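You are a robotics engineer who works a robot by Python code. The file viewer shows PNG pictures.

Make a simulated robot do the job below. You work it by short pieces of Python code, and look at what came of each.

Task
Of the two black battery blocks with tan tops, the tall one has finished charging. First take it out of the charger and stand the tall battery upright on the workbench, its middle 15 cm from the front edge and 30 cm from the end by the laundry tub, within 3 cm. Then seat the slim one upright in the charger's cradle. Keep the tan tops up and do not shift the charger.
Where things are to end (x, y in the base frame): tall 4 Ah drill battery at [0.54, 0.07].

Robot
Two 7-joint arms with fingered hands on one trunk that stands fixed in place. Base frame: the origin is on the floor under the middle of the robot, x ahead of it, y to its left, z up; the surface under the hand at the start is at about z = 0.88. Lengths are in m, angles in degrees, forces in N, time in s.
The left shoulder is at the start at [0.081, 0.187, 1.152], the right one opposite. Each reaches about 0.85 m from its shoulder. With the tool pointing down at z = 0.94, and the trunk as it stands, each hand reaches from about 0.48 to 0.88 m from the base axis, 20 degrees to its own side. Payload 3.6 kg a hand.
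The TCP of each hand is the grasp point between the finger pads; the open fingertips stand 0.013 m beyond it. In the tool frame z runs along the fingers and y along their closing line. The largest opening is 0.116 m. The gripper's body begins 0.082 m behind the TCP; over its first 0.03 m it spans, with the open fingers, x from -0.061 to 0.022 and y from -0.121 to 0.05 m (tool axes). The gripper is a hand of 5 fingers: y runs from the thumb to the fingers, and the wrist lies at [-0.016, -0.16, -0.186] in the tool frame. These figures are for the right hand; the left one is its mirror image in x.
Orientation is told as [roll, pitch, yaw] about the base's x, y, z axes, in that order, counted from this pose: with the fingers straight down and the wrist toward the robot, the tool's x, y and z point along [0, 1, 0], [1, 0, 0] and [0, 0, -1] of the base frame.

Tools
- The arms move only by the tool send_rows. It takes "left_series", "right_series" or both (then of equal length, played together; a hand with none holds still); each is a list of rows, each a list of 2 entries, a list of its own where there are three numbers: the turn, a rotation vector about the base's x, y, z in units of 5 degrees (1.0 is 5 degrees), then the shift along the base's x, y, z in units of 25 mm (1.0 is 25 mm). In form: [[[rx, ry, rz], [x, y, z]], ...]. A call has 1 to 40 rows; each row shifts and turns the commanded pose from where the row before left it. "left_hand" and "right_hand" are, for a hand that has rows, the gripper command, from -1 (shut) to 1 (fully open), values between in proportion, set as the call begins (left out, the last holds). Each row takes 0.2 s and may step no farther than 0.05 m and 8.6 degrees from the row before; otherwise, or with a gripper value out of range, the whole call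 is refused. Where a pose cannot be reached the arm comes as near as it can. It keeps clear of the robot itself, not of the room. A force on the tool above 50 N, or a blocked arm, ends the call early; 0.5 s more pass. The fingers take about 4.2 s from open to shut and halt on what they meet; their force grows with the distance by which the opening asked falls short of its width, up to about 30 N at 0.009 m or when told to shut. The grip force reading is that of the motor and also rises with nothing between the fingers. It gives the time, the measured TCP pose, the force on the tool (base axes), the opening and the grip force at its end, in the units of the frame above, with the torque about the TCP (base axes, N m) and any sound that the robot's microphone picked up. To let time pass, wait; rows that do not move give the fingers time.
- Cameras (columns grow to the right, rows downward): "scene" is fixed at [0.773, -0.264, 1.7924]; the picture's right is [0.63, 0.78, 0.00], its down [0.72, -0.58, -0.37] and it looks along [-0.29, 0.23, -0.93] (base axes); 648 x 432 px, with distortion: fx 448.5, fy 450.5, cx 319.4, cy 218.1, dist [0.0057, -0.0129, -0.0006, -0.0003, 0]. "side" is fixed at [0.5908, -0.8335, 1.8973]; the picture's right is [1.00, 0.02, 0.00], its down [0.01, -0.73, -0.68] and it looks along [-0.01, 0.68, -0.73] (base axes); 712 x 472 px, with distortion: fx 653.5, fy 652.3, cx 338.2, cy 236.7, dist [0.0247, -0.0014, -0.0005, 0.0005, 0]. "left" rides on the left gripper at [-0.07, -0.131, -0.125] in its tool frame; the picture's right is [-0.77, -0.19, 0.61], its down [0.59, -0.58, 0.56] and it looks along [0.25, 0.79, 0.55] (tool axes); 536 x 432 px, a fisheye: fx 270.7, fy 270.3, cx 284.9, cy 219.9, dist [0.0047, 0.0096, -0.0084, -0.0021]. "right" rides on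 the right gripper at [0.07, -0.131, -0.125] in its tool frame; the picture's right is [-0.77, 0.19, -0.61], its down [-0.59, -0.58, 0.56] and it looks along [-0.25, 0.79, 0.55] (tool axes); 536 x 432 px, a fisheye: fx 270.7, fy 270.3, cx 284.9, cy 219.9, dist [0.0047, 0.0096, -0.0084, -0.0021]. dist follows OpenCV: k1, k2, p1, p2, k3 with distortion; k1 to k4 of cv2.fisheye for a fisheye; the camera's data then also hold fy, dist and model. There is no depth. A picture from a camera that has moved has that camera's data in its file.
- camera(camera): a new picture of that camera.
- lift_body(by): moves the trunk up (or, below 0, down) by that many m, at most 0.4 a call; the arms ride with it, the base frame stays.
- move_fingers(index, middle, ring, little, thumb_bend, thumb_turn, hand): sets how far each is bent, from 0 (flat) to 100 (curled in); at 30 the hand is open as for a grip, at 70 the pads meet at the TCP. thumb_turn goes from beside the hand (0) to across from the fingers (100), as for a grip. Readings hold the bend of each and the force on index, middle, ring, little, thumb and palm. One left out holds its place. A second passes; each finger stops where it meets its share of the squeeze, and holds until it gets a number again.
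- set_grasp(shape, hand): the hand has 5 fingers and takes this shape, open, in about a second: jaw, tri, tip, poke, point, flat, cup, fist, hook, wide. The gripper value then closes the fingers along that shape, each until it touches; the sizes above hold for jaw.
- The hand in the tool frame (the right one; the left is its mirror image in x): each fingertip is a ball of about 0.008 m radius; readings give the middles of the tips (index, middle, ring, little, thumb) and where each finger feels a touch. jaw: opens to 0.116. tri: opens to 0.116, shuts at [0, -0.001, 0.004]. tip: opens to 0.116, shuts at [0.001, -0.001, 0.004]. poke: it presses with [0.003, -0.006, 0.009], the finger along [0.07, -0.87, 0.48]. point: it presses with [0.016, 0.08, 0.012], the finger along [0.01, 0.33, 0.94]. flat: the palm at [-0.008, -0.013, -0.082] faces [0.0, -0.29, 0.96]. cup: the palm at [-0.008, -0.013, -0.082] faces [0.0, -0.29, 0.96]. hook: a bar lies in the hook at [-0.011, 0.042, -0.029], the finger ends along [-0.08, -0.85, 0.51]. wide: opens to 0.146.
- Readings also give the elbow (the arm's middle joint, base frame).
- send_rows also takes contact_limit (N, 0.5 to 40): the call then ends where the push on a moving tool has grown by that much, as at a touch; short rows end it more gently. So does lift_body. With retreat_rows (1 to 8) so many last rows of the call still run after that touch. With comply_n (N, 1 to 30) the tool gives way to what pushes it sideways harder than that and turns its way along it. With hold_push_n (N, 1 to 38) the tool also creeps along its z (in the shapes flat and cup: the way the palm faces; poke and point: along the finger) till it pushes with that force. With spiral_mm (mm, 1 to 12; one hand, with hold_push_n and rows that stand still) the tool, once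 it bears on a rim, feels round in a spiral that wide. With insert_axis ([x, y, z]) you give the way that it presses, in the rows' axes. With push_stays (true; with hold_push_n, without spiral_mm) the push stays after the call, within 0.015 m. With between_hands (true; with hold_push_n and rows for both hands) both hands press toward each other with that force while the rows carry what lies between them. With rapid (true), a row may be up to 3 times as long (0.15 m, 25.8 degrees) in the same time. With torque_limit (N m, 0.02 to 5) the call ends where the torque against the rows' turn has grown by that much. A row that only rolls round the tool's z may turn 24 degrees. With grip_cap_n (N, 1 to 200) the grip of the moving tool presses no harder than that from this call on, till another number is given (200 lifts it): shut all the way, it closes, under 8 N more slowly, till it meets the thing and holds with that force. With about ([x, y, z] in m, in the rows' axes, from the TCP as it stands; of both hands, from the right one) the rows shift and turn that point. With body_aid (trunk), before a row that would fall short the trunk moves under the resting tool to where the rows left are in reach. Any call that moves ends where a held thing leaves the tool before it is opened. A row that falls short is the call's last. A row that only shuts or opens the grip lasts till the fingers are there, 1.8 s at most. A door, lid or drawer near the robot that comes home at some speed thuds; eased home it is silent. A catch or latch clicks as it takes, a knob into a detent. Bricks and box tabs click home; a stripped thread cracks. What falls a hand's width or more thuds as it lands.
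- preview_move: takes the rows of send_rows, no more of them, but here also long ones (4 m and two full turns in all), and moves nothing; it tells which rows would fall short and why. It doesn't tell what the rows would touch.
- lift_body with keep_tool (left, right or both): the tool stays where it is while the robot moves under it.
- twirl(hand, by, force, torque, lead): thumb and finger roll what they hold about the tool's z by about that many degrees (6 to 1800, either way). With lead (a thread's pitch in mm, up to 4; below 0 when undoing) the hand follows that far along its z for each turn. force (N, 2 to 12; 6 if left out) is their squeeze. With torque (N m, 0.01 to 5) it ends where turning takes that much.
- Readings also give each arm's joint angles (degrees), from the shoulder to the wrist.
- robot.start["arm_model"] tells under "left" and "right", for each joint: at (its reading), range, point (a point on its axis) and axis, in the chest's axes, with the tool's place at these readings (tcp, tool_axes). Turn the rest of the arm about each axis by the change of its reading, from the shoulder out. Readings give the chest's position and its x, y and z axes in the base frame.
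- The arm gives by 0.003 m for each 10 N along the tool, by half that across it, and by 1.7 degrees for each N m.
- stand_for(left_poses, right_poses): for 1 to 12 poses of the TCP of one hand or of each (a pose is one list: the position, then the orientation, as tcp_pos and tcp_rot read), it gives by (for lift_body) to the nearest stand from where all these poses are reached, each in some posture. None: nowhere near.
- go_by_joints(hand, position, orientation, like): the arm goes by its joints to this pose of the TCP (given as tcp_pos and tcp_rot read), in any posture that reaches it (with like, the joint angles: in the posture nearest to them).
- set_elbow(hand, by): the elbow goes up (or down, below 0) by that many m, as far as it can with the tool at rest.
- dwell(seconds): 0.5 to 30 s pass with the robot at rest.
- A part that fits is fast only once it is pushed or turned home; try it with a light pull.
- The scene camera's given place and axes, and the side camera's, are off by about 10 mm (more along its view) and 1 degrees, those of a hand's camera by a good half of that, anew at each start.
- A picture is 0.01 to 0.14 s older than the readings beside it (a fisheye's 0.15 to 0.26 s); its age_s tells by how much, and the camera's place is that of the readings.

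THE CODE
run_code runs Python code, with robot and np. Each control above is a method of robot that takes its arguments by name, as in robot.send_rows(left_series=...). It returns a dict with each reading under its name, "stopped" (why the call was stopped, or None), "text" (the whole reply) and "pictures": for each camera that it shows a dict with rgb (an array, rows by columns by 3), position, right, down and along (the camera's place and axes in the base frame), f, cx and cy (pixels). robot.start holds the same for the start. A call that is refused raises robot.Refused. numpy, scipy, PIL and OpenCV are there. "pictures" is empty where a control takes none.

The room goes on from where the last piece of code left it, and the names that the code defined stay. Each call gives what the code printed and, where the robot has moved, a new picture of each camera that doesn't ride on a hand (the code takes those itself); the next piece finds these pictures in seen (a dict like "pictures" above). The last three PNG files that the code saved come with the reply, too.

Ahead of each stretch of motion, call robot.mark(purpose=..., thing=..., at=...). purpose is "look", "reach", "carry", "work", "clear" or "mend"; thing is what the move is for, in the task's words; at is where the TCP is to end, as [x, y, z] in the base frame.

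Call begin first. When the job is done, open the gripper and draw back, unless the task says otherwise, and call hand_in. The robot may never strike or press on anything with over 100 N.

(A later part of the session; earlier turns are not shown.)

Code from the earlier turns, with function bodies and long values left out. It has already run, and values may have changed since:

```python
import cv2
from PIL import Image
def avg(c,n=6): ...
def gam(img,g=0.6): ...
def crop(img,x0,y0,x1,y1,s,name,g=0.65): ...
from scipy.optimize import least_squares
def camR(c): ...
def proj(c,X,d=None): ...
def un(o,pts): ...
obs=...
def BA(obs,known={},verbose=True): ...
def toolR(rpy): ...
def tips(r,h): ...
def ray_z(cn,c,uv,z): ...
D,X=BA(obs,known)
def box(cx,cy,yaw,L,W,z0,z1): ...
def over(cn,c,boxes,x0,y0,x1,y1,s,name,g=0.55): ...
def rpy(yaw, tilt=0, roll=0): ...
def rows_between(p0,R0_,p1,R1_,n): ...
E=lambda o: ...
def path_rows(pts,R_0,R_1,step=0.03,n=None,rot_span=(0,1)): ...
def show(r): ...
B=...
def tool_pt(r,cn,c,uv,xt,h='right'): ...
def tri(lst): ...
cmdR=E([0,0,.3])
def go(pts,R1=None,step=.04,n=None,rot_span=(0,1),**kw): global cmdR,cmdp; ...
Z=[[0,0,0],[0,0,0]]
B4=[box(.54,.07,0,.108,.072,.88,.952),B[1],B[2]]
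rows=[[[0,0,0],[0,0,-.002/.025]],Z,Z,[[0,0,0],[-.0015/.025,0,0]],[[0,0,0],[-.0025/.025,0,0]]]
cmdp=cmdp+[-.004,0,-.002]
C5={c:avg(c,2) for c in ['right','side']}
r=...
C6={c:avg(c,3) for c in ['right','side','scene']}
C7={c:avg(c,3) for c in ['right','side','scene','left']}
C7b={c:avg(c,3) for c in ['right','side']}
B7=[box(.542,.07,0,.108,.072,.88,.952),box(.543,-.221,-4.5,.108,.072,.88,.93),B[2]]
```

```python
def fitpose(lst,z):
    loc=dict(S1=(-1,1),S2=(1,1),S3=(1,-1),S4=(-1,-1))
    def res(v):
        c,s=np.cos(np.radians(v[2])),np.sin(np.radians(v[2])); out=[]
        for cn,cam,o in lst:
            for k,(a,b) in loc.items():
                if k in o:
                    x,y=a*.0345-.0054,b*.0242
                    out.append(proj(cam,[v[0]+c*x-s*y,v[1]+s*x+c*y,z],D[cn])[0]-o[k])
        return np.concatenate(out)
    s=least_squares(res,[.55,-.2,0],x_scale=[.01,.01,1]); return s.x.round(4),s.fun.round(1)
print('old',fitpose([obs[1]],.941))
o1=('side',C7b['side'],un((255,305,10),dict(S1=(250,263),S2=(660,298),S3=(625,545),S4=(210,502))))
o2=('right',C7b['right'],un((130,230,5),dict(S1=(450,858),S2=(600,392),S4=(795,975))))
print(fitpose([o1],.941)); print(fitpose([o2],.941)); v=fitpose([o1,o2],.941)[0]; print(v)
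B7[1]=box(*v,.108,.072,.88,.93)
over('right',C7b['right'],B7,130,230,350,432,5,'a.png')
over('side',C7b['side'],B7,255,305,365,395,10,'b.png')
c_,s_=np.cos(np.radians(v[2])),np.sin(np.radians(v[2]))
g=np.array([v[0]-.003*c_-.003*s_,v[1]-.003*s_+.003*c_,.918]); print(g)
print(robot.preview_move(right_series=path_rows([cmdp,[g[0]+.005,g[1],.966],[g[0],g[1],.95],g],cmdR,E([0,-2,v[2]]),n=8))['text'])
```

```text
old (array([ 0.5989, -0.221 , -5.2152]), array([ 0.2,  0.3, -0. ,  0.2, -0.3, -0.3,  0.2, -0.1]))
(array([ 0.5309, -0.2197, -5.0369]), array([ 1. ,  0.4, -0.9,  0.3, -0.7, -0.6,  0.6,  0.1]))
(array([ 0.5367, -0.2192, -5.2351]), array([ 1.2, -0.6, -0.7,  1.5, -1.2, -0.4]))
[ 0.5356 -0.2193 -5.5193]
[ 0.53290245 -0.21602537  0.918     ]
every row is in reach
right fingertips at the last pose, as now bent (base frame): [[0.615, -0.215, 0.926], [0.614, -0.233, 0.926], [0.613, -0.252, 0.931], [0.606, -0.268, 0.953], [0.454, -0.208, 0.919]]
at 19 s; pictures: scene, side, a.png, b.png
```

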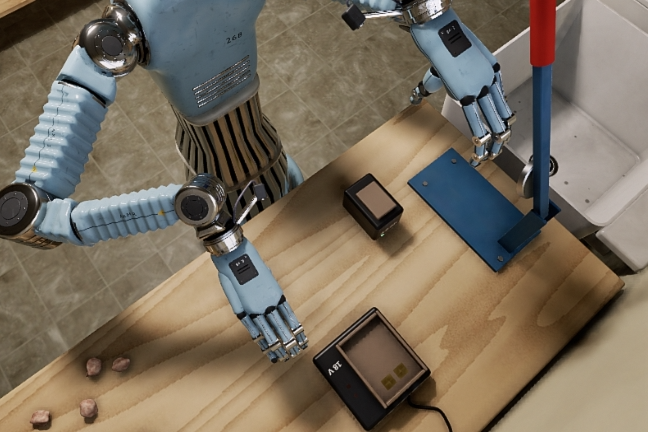

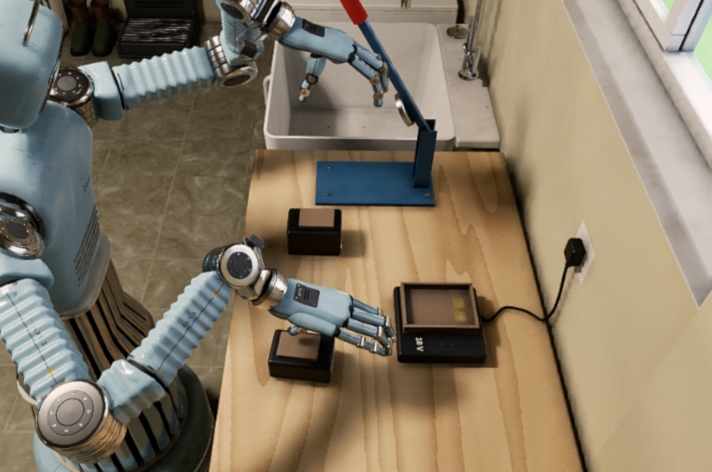

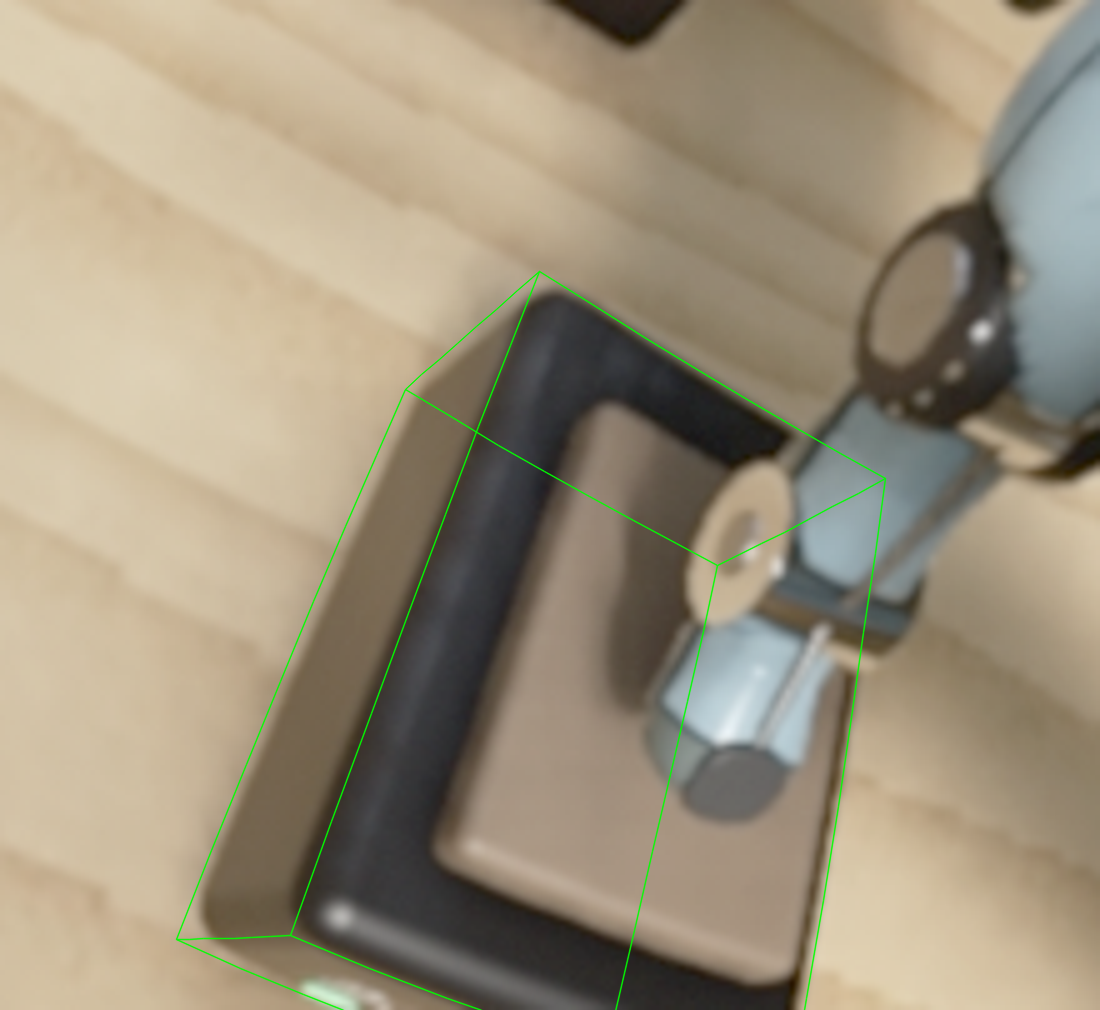

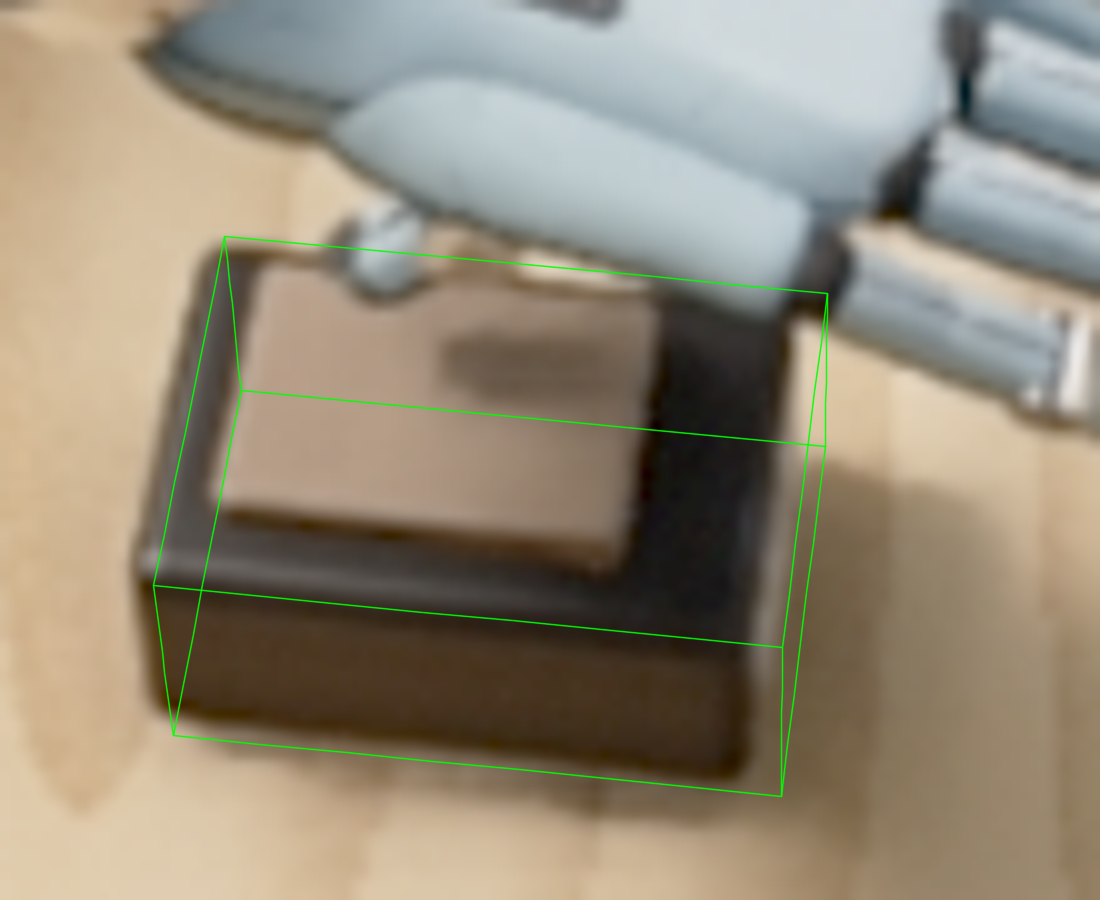

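```python
g=np.array([.5305,-.216,.918])
robot.mark(purpose='reach',thing='slim battery',at=g.tolist())
r=go([[g[0]+.003,g[1],.967],[g[0],g[1],.948],g],R1=E([0,-2,-5.7]),n=8); show(r)
C8={c:avg(c,2) for c in ['right','side']}
B7[1]=box(.533,-.2195,-5.7,.108,.072,.88,.93)
over('right',C8['right'],B7,130,130,450,432,3,'a.png')
over('side',C8['side'],B7,235,285,385,395,7,'b.png')
```

```text
stopped: None t 21.1
  right_tcp_pos [0.5298, -0.2157, 0.9264]
  right_tcp_rot [0.4, -1.0, -5.7]
  right_wrist_force [-3.1, -0.2, 16.5]
  right_moment [0.16, 1.1, 0.06]
  right_grip_width 0.1455
  right_grasp_force 0.0
  right_shape wide
  right_bend [22.0, 23.0, 22.0, 16.0, 38.0, 97.0]
  right_finger forces [0.0, 0.0, 0.1, 0.0, 14.3, 0.0]
  right_fingertips [[0.0082, 0.0815, -0.0047], [-0.0091, 0.081, -0.005], [-0.0281, 0.0826, -0.01], [-0.0444, 0.0779, -0.0322], [-0.0009, -0.0809, -0.0047]]
  right_touch [None, None, None, None, [0.0013, -0.0686, -0.0071]]
  right_joint angles [46.1, 73.8, -38.4, 132.7, 35.5, -79.1, 73.2]
  right_elbow [0.22, -0.4671, 1.0882]
  right joints allow a turn about the tool's z of [150.0, -30.0]
  chest position [0.0394, 0.0001, 1.1386]
at 21 s; pictures: scene, side, a.png, b.png
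```

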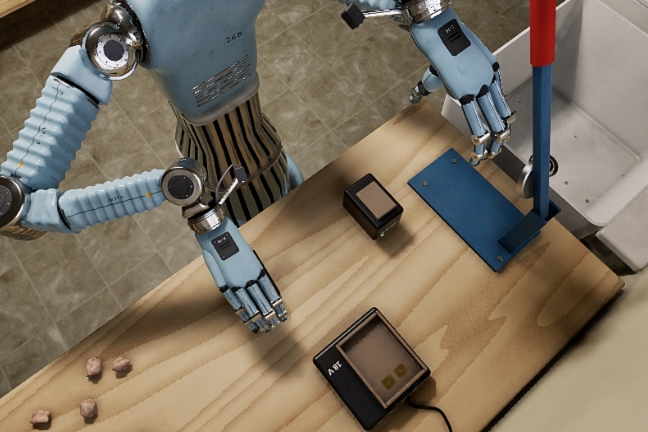

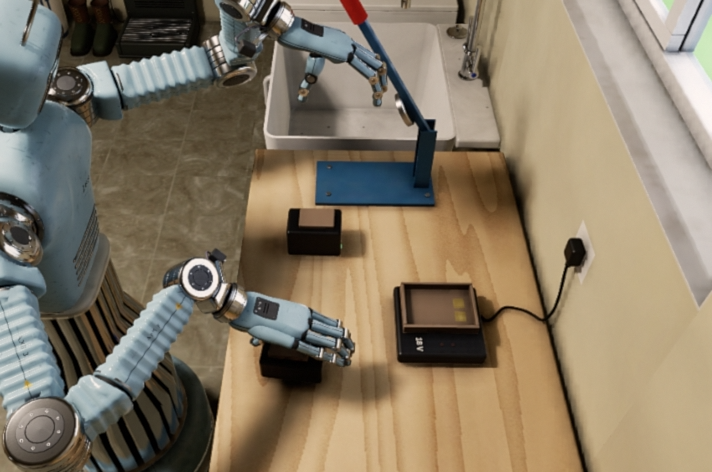

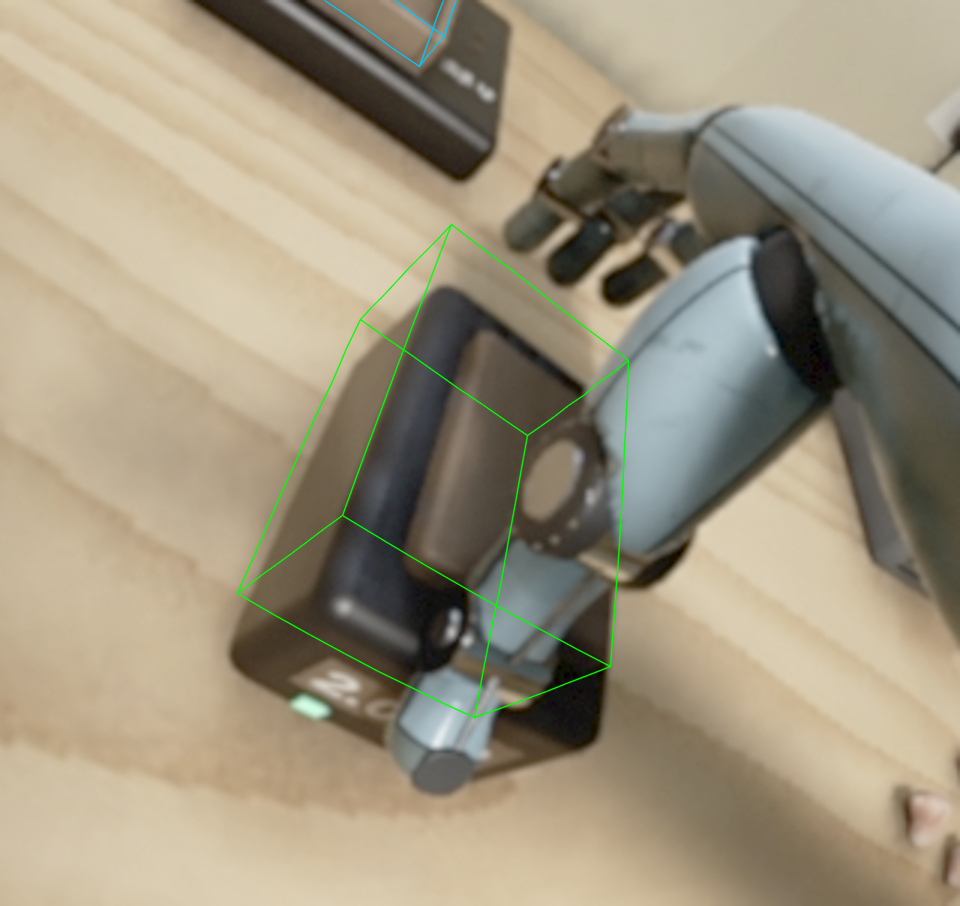

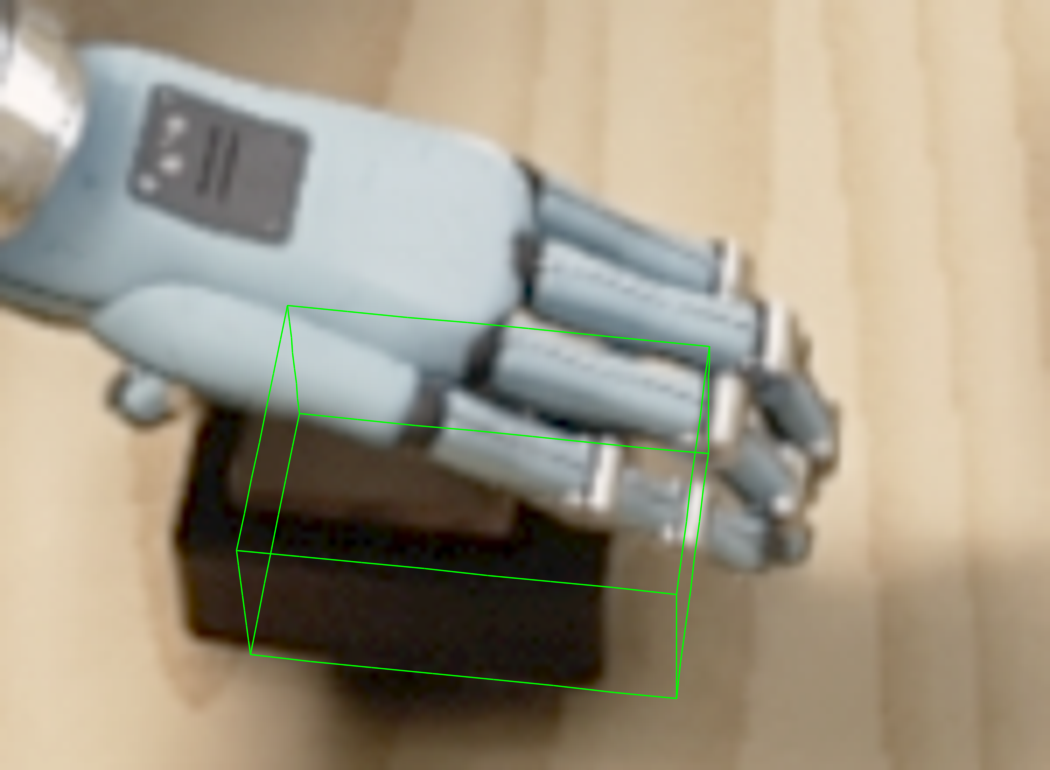

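```python
C9={c:avg(c,3) for c in ['right','side']}
for c in C9: print(c,C9[c]['age_s'],np.abs(cv2.GaussianBlur(C9[c]['rgb'].astype(float)-C8[c]['rgb'],(0,0),1.5)).max())
print(fitpose([('right',C9['right'],un((130,130,3),dict(S1=(416,555),S2=(487,326))))],.941))
B7[1]=box(.516,-.219,-5.7,.108,.072,.88,.93)
over('right',C9['right'],B7,180,190,380,410,5,'a.png',.45)
over('side',C9['side'],B7,235,285,385,395,7,'b.png',.4)
```

```text
right 0.218 2.1731358434668104
side 0.111 1.2126415939318076
(array([ 0.5111, -0.2187, -7.2366]), array([ 0.2, -0.3, -0.3,  0.4]))
at 21 s; pictures: a.png, b.png
```

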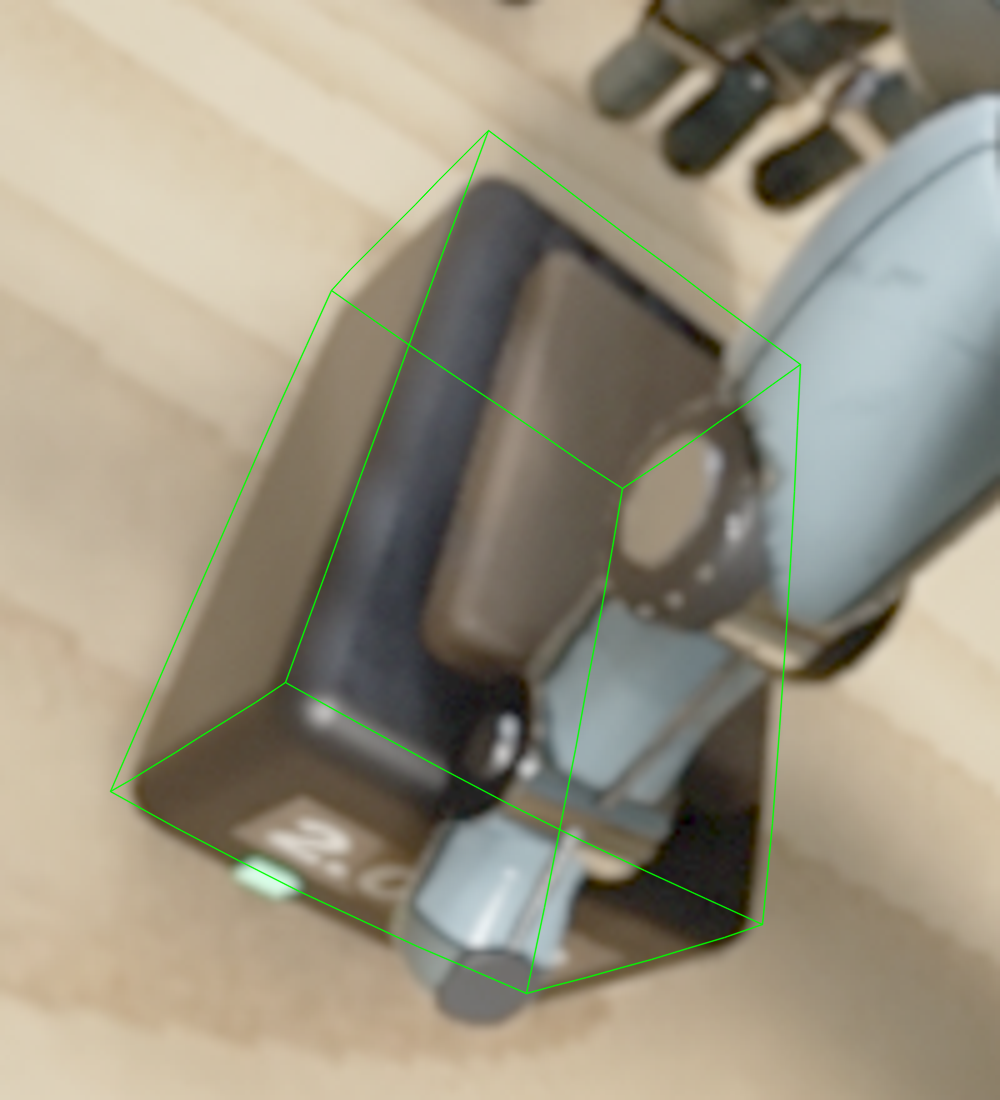

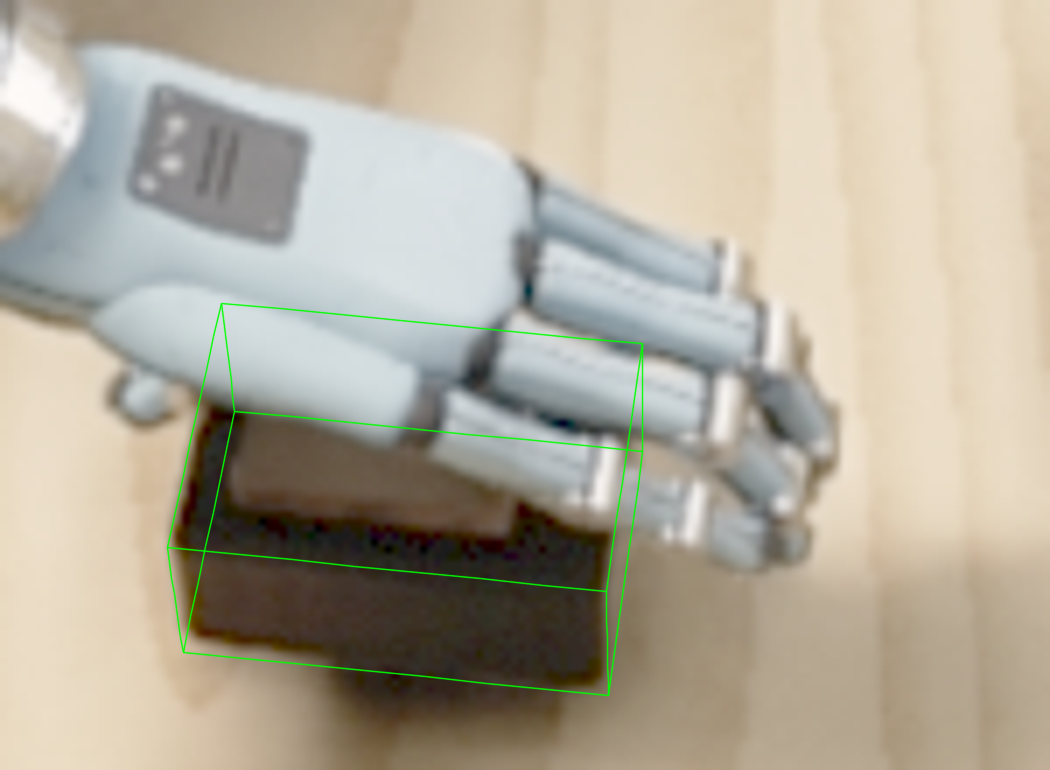

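```python
g=np.array([.5125,-.2155,.918])
robot.mark(purpose='mend',thing='slim battery',at=g.tolist())
r=go([[.530,-.216,.934],[.5135,-.2155,.930],g],R1=E([0,-2,-6.2]),n=6); show(r)
C10={c:avg(c,2) for c in ['right','side']}
B7[1]=box(.515,-.2188,-6.2,.108,.072,.88,.93)
over('right',C10['right'],B7,180,190,380,410,5,'a.png',.45)
over('side',C10['side'],B7,235,285,385,395,7,'b.png',.4)
```

```text
stopped: None t 23.5
  right_tcp_pos [0.5145, -0.2152, 0.9186]
  right_tcp_rot [0.2, -2.1, -6.4]
  right_wrist_force [0.1, 1.2, -0.3]
  right_moment [0.0, -0.03, -0.05]
  right_grip_width 0.1455
  right_grasp_force 0.1
  right_shape wide
  right_bend [22.0, 23.0, 22.0, 16.0, 38.0, 97.0]
  right_finger forces [0.0, 0.1, 0.0, 0.0, 0.0, 0.0]
  right_fingertips [[0.0082, 0.0815, -0.0047], [-0.0091, 0.081, -0.005], [-0.0281, 0.0826, -0.01], [-0.0444, 0.0779, -0.0322], [-0.0009, -0.0809, -0.0047]]
  right_joint angles [43.6, 75.1, -39.4, 136.7, 31.5, -79.8, 76.9]
  right_elbow [0.2059, -0.4665, 1.0869]
  right joints allow a turn about the tool's z of [150.0, -40.0]
  chest position [0.0406, 0.0001, 1.14]
at 23 s; pictures: scene, side, a.png, b.png
```

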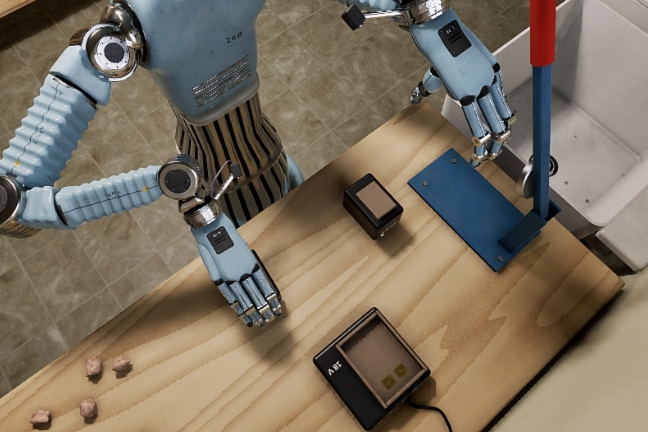

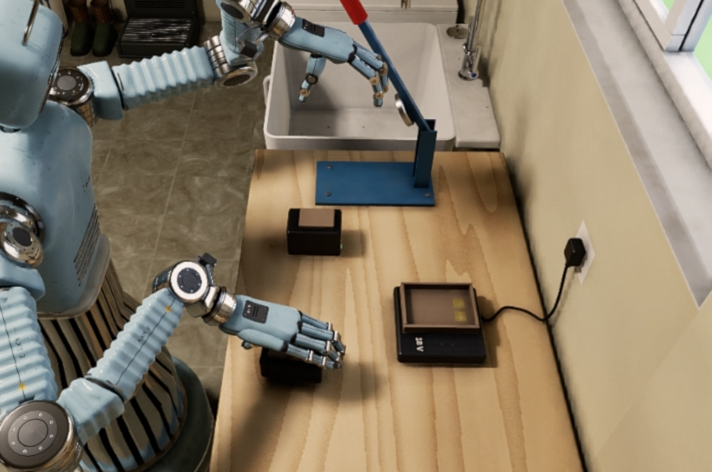

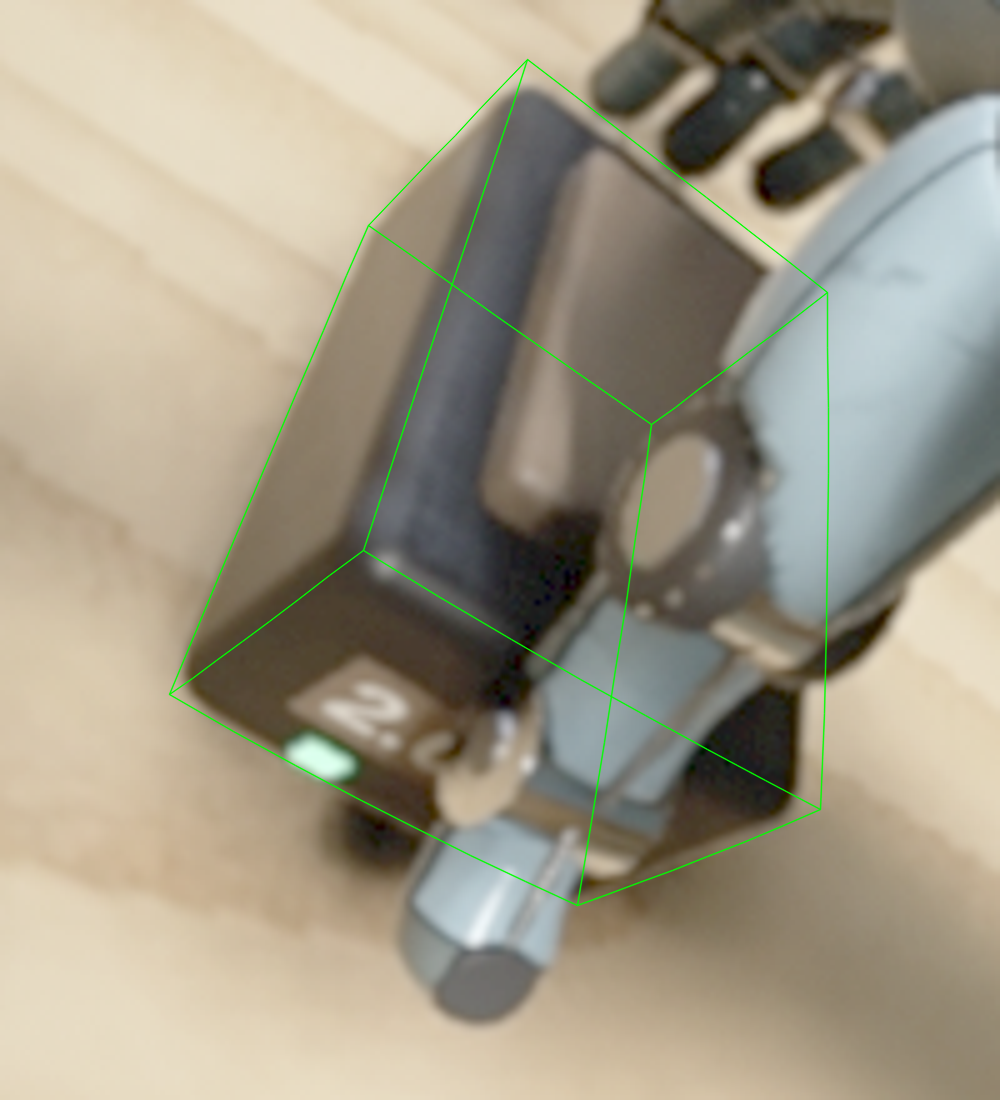

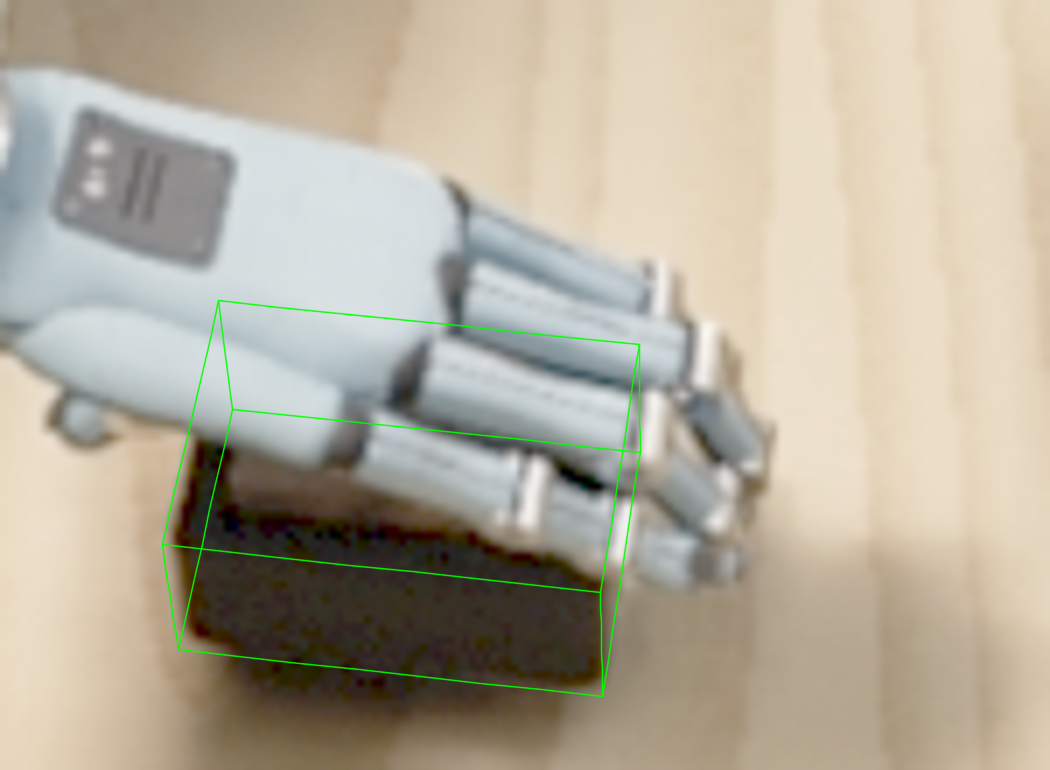

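```python
robot.mark(purpose='reach',thing='slim battery',at=g.tolist())
r=robot.send_rows(right_series=[Z],right_hand=0.22); show(r); rg=r
ff=r['right_finger forces']
if ff[4]>15 and ff[0]+ff[1]>12 and r['right_grip_width']>.1:
    robot.mark(purpose='carry',thing='slim battery',at=[.779,-.1155,.950])
    r=go([[g[0],g[1],.955],[g[0]+.02,g[1]+.008,1.005],[.76,-.122,1.005],[.779,-.1155,.985]],R1=E([0,-2,.3]),step=.04,rot_span=(.15,.9)); show(r)
C11={c:avg(c,3) for c in ['right','side','left']}
zb=r['right_tcp_pos'][2]-(rg['right_tcp_pos'][2]-.88)
B11=[box(.779,-.1187,.3,.108,.072,zb,zb+.05),B[2]]
over('right',C11['right'],B11,130,180,380,432,4,'a.png',.5)
over('side',C11['side'],B11,370,240,520,380,7,'b.png',.45)
over('left',C11['left'],B11,400,125,536,255,7,'c.png',.5)
```

```text
stopped: None t 25.0
  right_tcp_pos [0.5165, -0.2145, 0.9196]
  right_tcp_rot [0.2, -2.2, -6.5]
  right_wrist_force [1.9, 0.5, 1.5]
  right_mean force [-0.16, 0.28, 0.27]
  right_moment [-0.03, -0.09, -0.03]
  right_grip_width 0.1035
  right_grasp_force 29.8
  right_shape wide
  right_bend [33.0, 33.0, 33.0, 37.0, 25.0, 98.0]
  right_finger forces [15.0, 7.6, 4.2, 0.3, 26.0, 0.0]
  right_fingertips [[0.0077, 0.061, 0.005], [-0.0099, 0.0608, 0.0043], [-0.0272, 0.0618, -0.0009], [-0.0431, 0.0588, -0.0169], [0.0005, -0.0603, 0.0043]]
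  right_touch [[0.0082, 0.0558, 0.0052], [-0.0102, 0.0557, 0.0036], [-0.0293, 0.056, -0.0008], None, [0.0023, -0.053, -0.0161]]
  right_joint angles [43.6, 75.0, -39.4, 136.7, 31.3, -79.9, 77.0]
  right_elbow [0.2059, -0.4665, 1.0869]
  right joints allow a turn about the tool's z of [150.0, -40.0]
  chest position [0.0408, 0.0003, 1.14]
stopped: None t 28.1
  right_tcp_pos [0.781, -0.1157, 0.9852]
  right_tcp_rot [0.2, -2.0, 0.3]
  right_wrist_force [0.9, 0.0, -4.3]
  right_moment [0.02, 0.02, -0.03]
  right_grip_width 0.1023
  right_grasp_force 29.5
  right_shape wide
  right_bend [34.0, 34.0, 34.0, 37.0, 26.0, 98.0]
  right_finger forces [16.5, 7.8, 4.9, 0.0, 28.5, 0.0]
  right_fingertips [[0.0087, 0.0603, 0.0051], [-0.0083, 0.0606, 0.0055], [-0.0288, 0.0612, 0.0], [-0.0431, 0.0588, -0.0169], [-0.0005, -0.0618, 0.0049]]
  right_touch [[0.0089, 0.0546, 0.004], [-0.0088, 0.0541, 0.0039], [-0.0285, 0.056, 0.0], None, [0.0018, -0.0533, -0.0154]]
  right_joint angles [80.1, 38.3, -47.4, 65.5, 41.0, -64.2, 41.7]
  right_elbow [0.378, -0.286, 1.1035]
  right joints allow a turn about the tool's z of [40.0, -40.0]
  chest position [0.0406, -0.0009, 1.1378]
at 28 s; pictures: scene, side, a.png, b.png, c.png
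```

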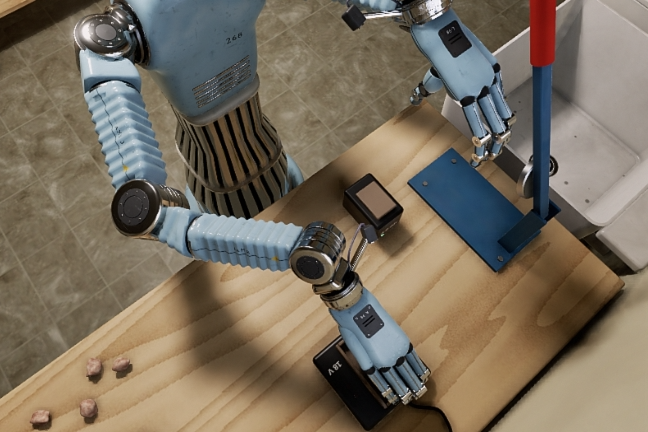

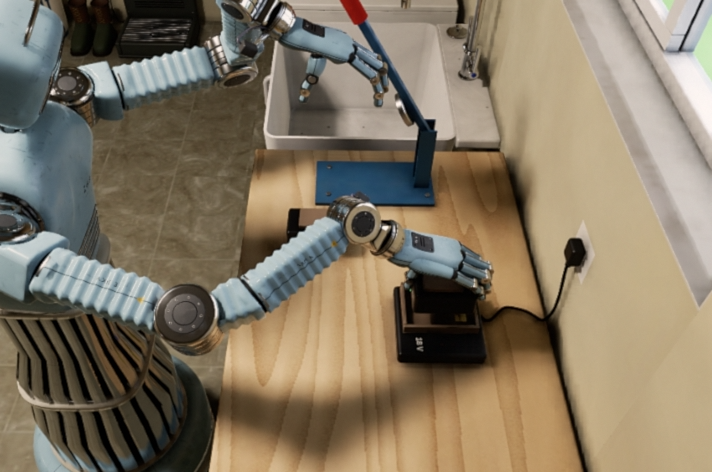

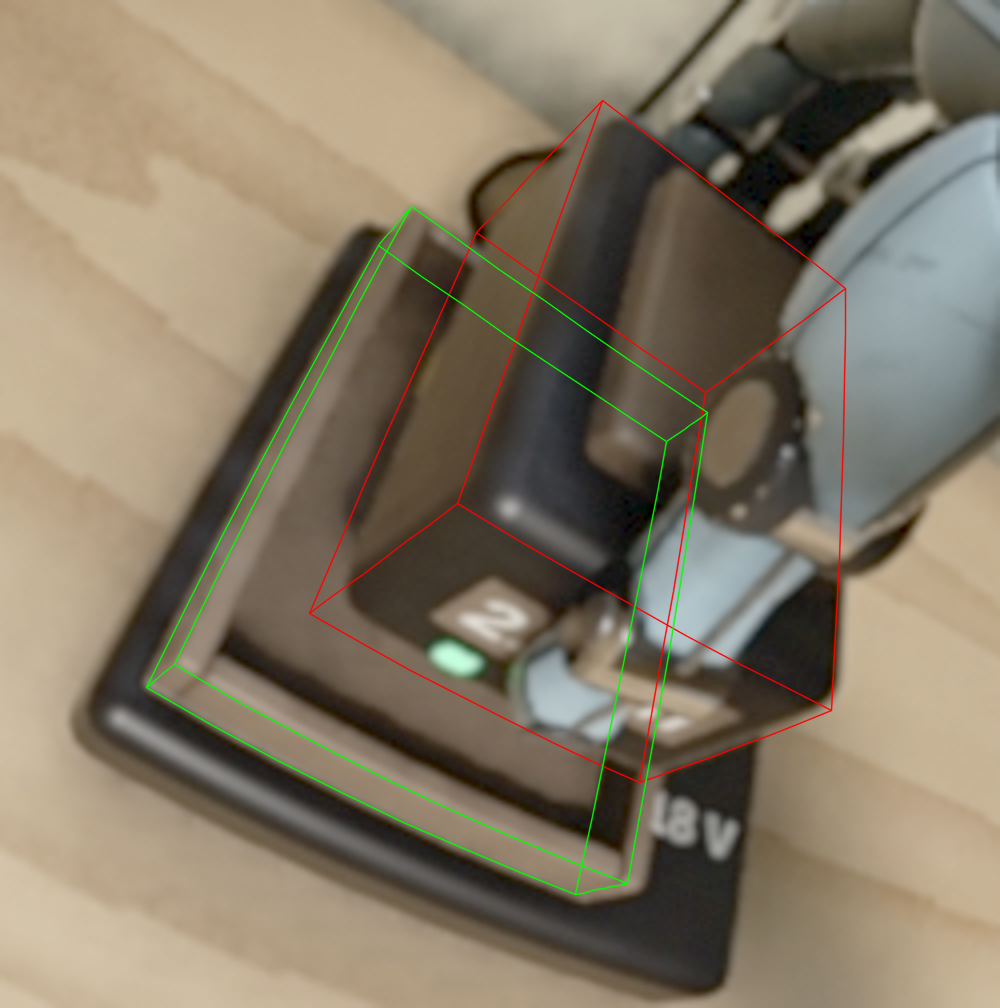

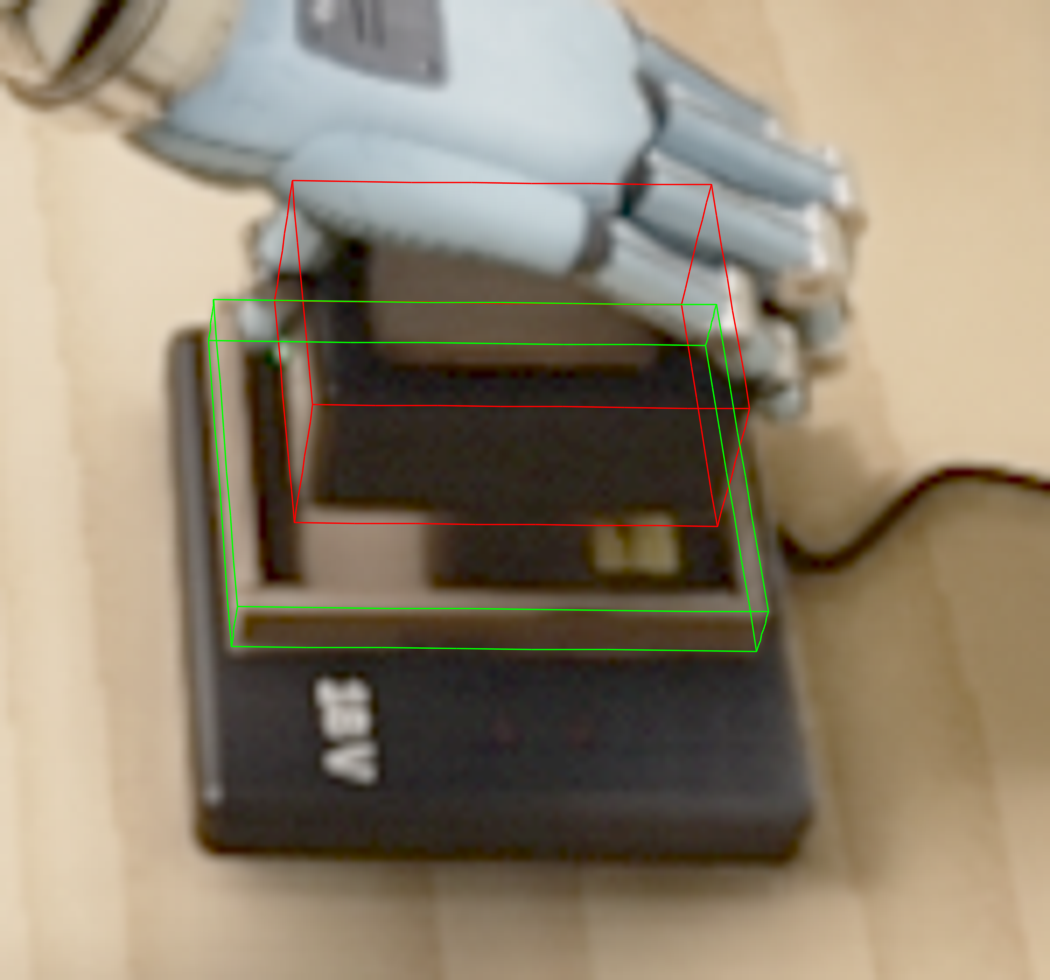

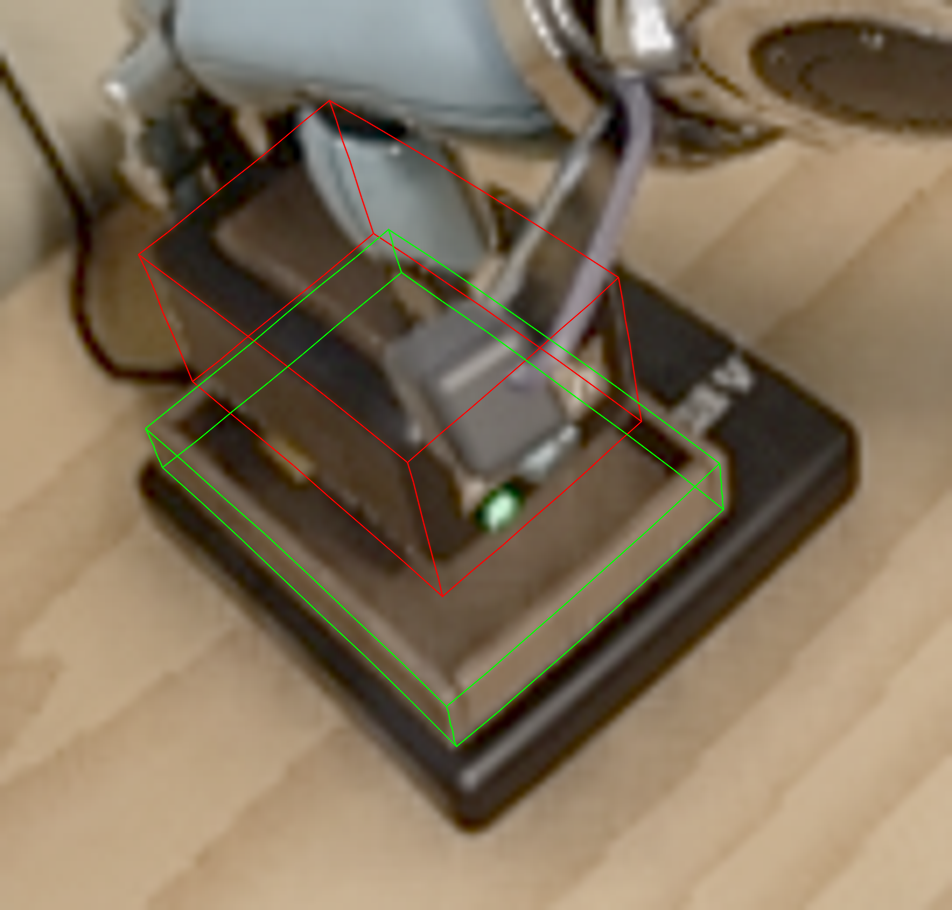

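```python
robot.mark(purpose='carry',thing='slim battery',at=[.776,-.1155,.951])
r=go([[.776,-.1155,.979],[.776,-.1155,.968],[.776,-.1155,.942]],n=10,contact_limit=6); print(r['text'])
C12={c:avg(c,3) for c in ['right','side','left']}
B12=[box(.779,-.1187,.3,.108,.072,.912,.962),B[2]]
over('right',C12['right'],B12,130,180,380,432,4,'a.png',.5)
over('side',C12['side'],B12,370,240,520,380,7,'b.png',.45)
over('left',C12['left'],B12,400,125,536,255,7,'c.png',.5)
```

```text
time_s: 30.7
left_tcp_pos: [0.595, 0.1335, 1.2033]
left_tcp_rot: [0.1, 0.1, 0.1]
left_wrist_force: [0.1, 0.9, 0.4]
left_moment: [0.0, 0.04, -0.01]
left_grip_width: 0.116
left_grasp_force: 0.1
left_shape: jaw
left_bend: [30.0, 30.0, 30.0, 30.0, 30.0, 98.0]
left_finger forces: [0.0, 0.0, 0.1, 0.0, 0.0, 0.0]
left_fingertips: [[-0.0092, 0.0662, 0.0049], [0.01, 0.0666, 0.0051], [0.0277, 0.066, 0.0003], [0.044, 0.0657, -0.0199], [0.0002, -0.067, 0.0036]]
left_joint angles: [86.2, 44.6, -17.2, 100.9, 47.0, -115.3, 42.1]
left_elbow: [0.3686, 0.3131, 1.164]
right_tcp_pos: [0.7791, -0.1143, 0.9517]
right_tcp_rot: [0.1, -2.5, 0.2]
right_wrist_force: [1.5, -0.4, -1.6]
right_moment: [0.0, -0.03, 0.02]
right_grip_width: 0.1029
right_grasp_force: 29.5
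right_shape: wide
right_bend: [34.0, 34.0, 34.0, 37.0, 22.0, 98.0]
right_finger forces: [15.1, 8.4, 4.7, 0.0, 27.1, 0.0]
right_fingertips: [[0.0081, 0.06, 0.0052], [-0.0097, 0.0592, 0.0047], [-0.0288, 0.0612, 0.0], [-0.0431, 0.0588, -0.0169], [-0.0014, -0.062, 0.0055]]
right_touch: [[0.0074, 0.0549, 0.0057], [-0.0097, 0.055, 0.0057], [-0.0275, 0.0543, -0.0001], -, [0.0018, -0.054, -0.0152]]
right_joint angles: [76.3, 37.8, -47.9, 66.9, 37.6, -61.7, 43.9]
right_elbow: [0.3693, -0.2882, 1.0849]
right joints allow a turn about the tool's z of: [40.0, -40.0]
trunk travel left (down, up): [-0.331, 0.432]
chest position: [0.0405, -0.0007, 1.1378]
chest axes: [[0.9912, 0.0, -0.1324], [0.0, 1.0, 0.0], [0.1324, 0.0, 0.9912]]
stopped in row 10 (right hand): the force on the tool changed by as much as was asked; the commanded pose now lies on the row's line, as far along as the tool got
at 31 s; pictures: scene, side, a.png, b.png, c.png
```

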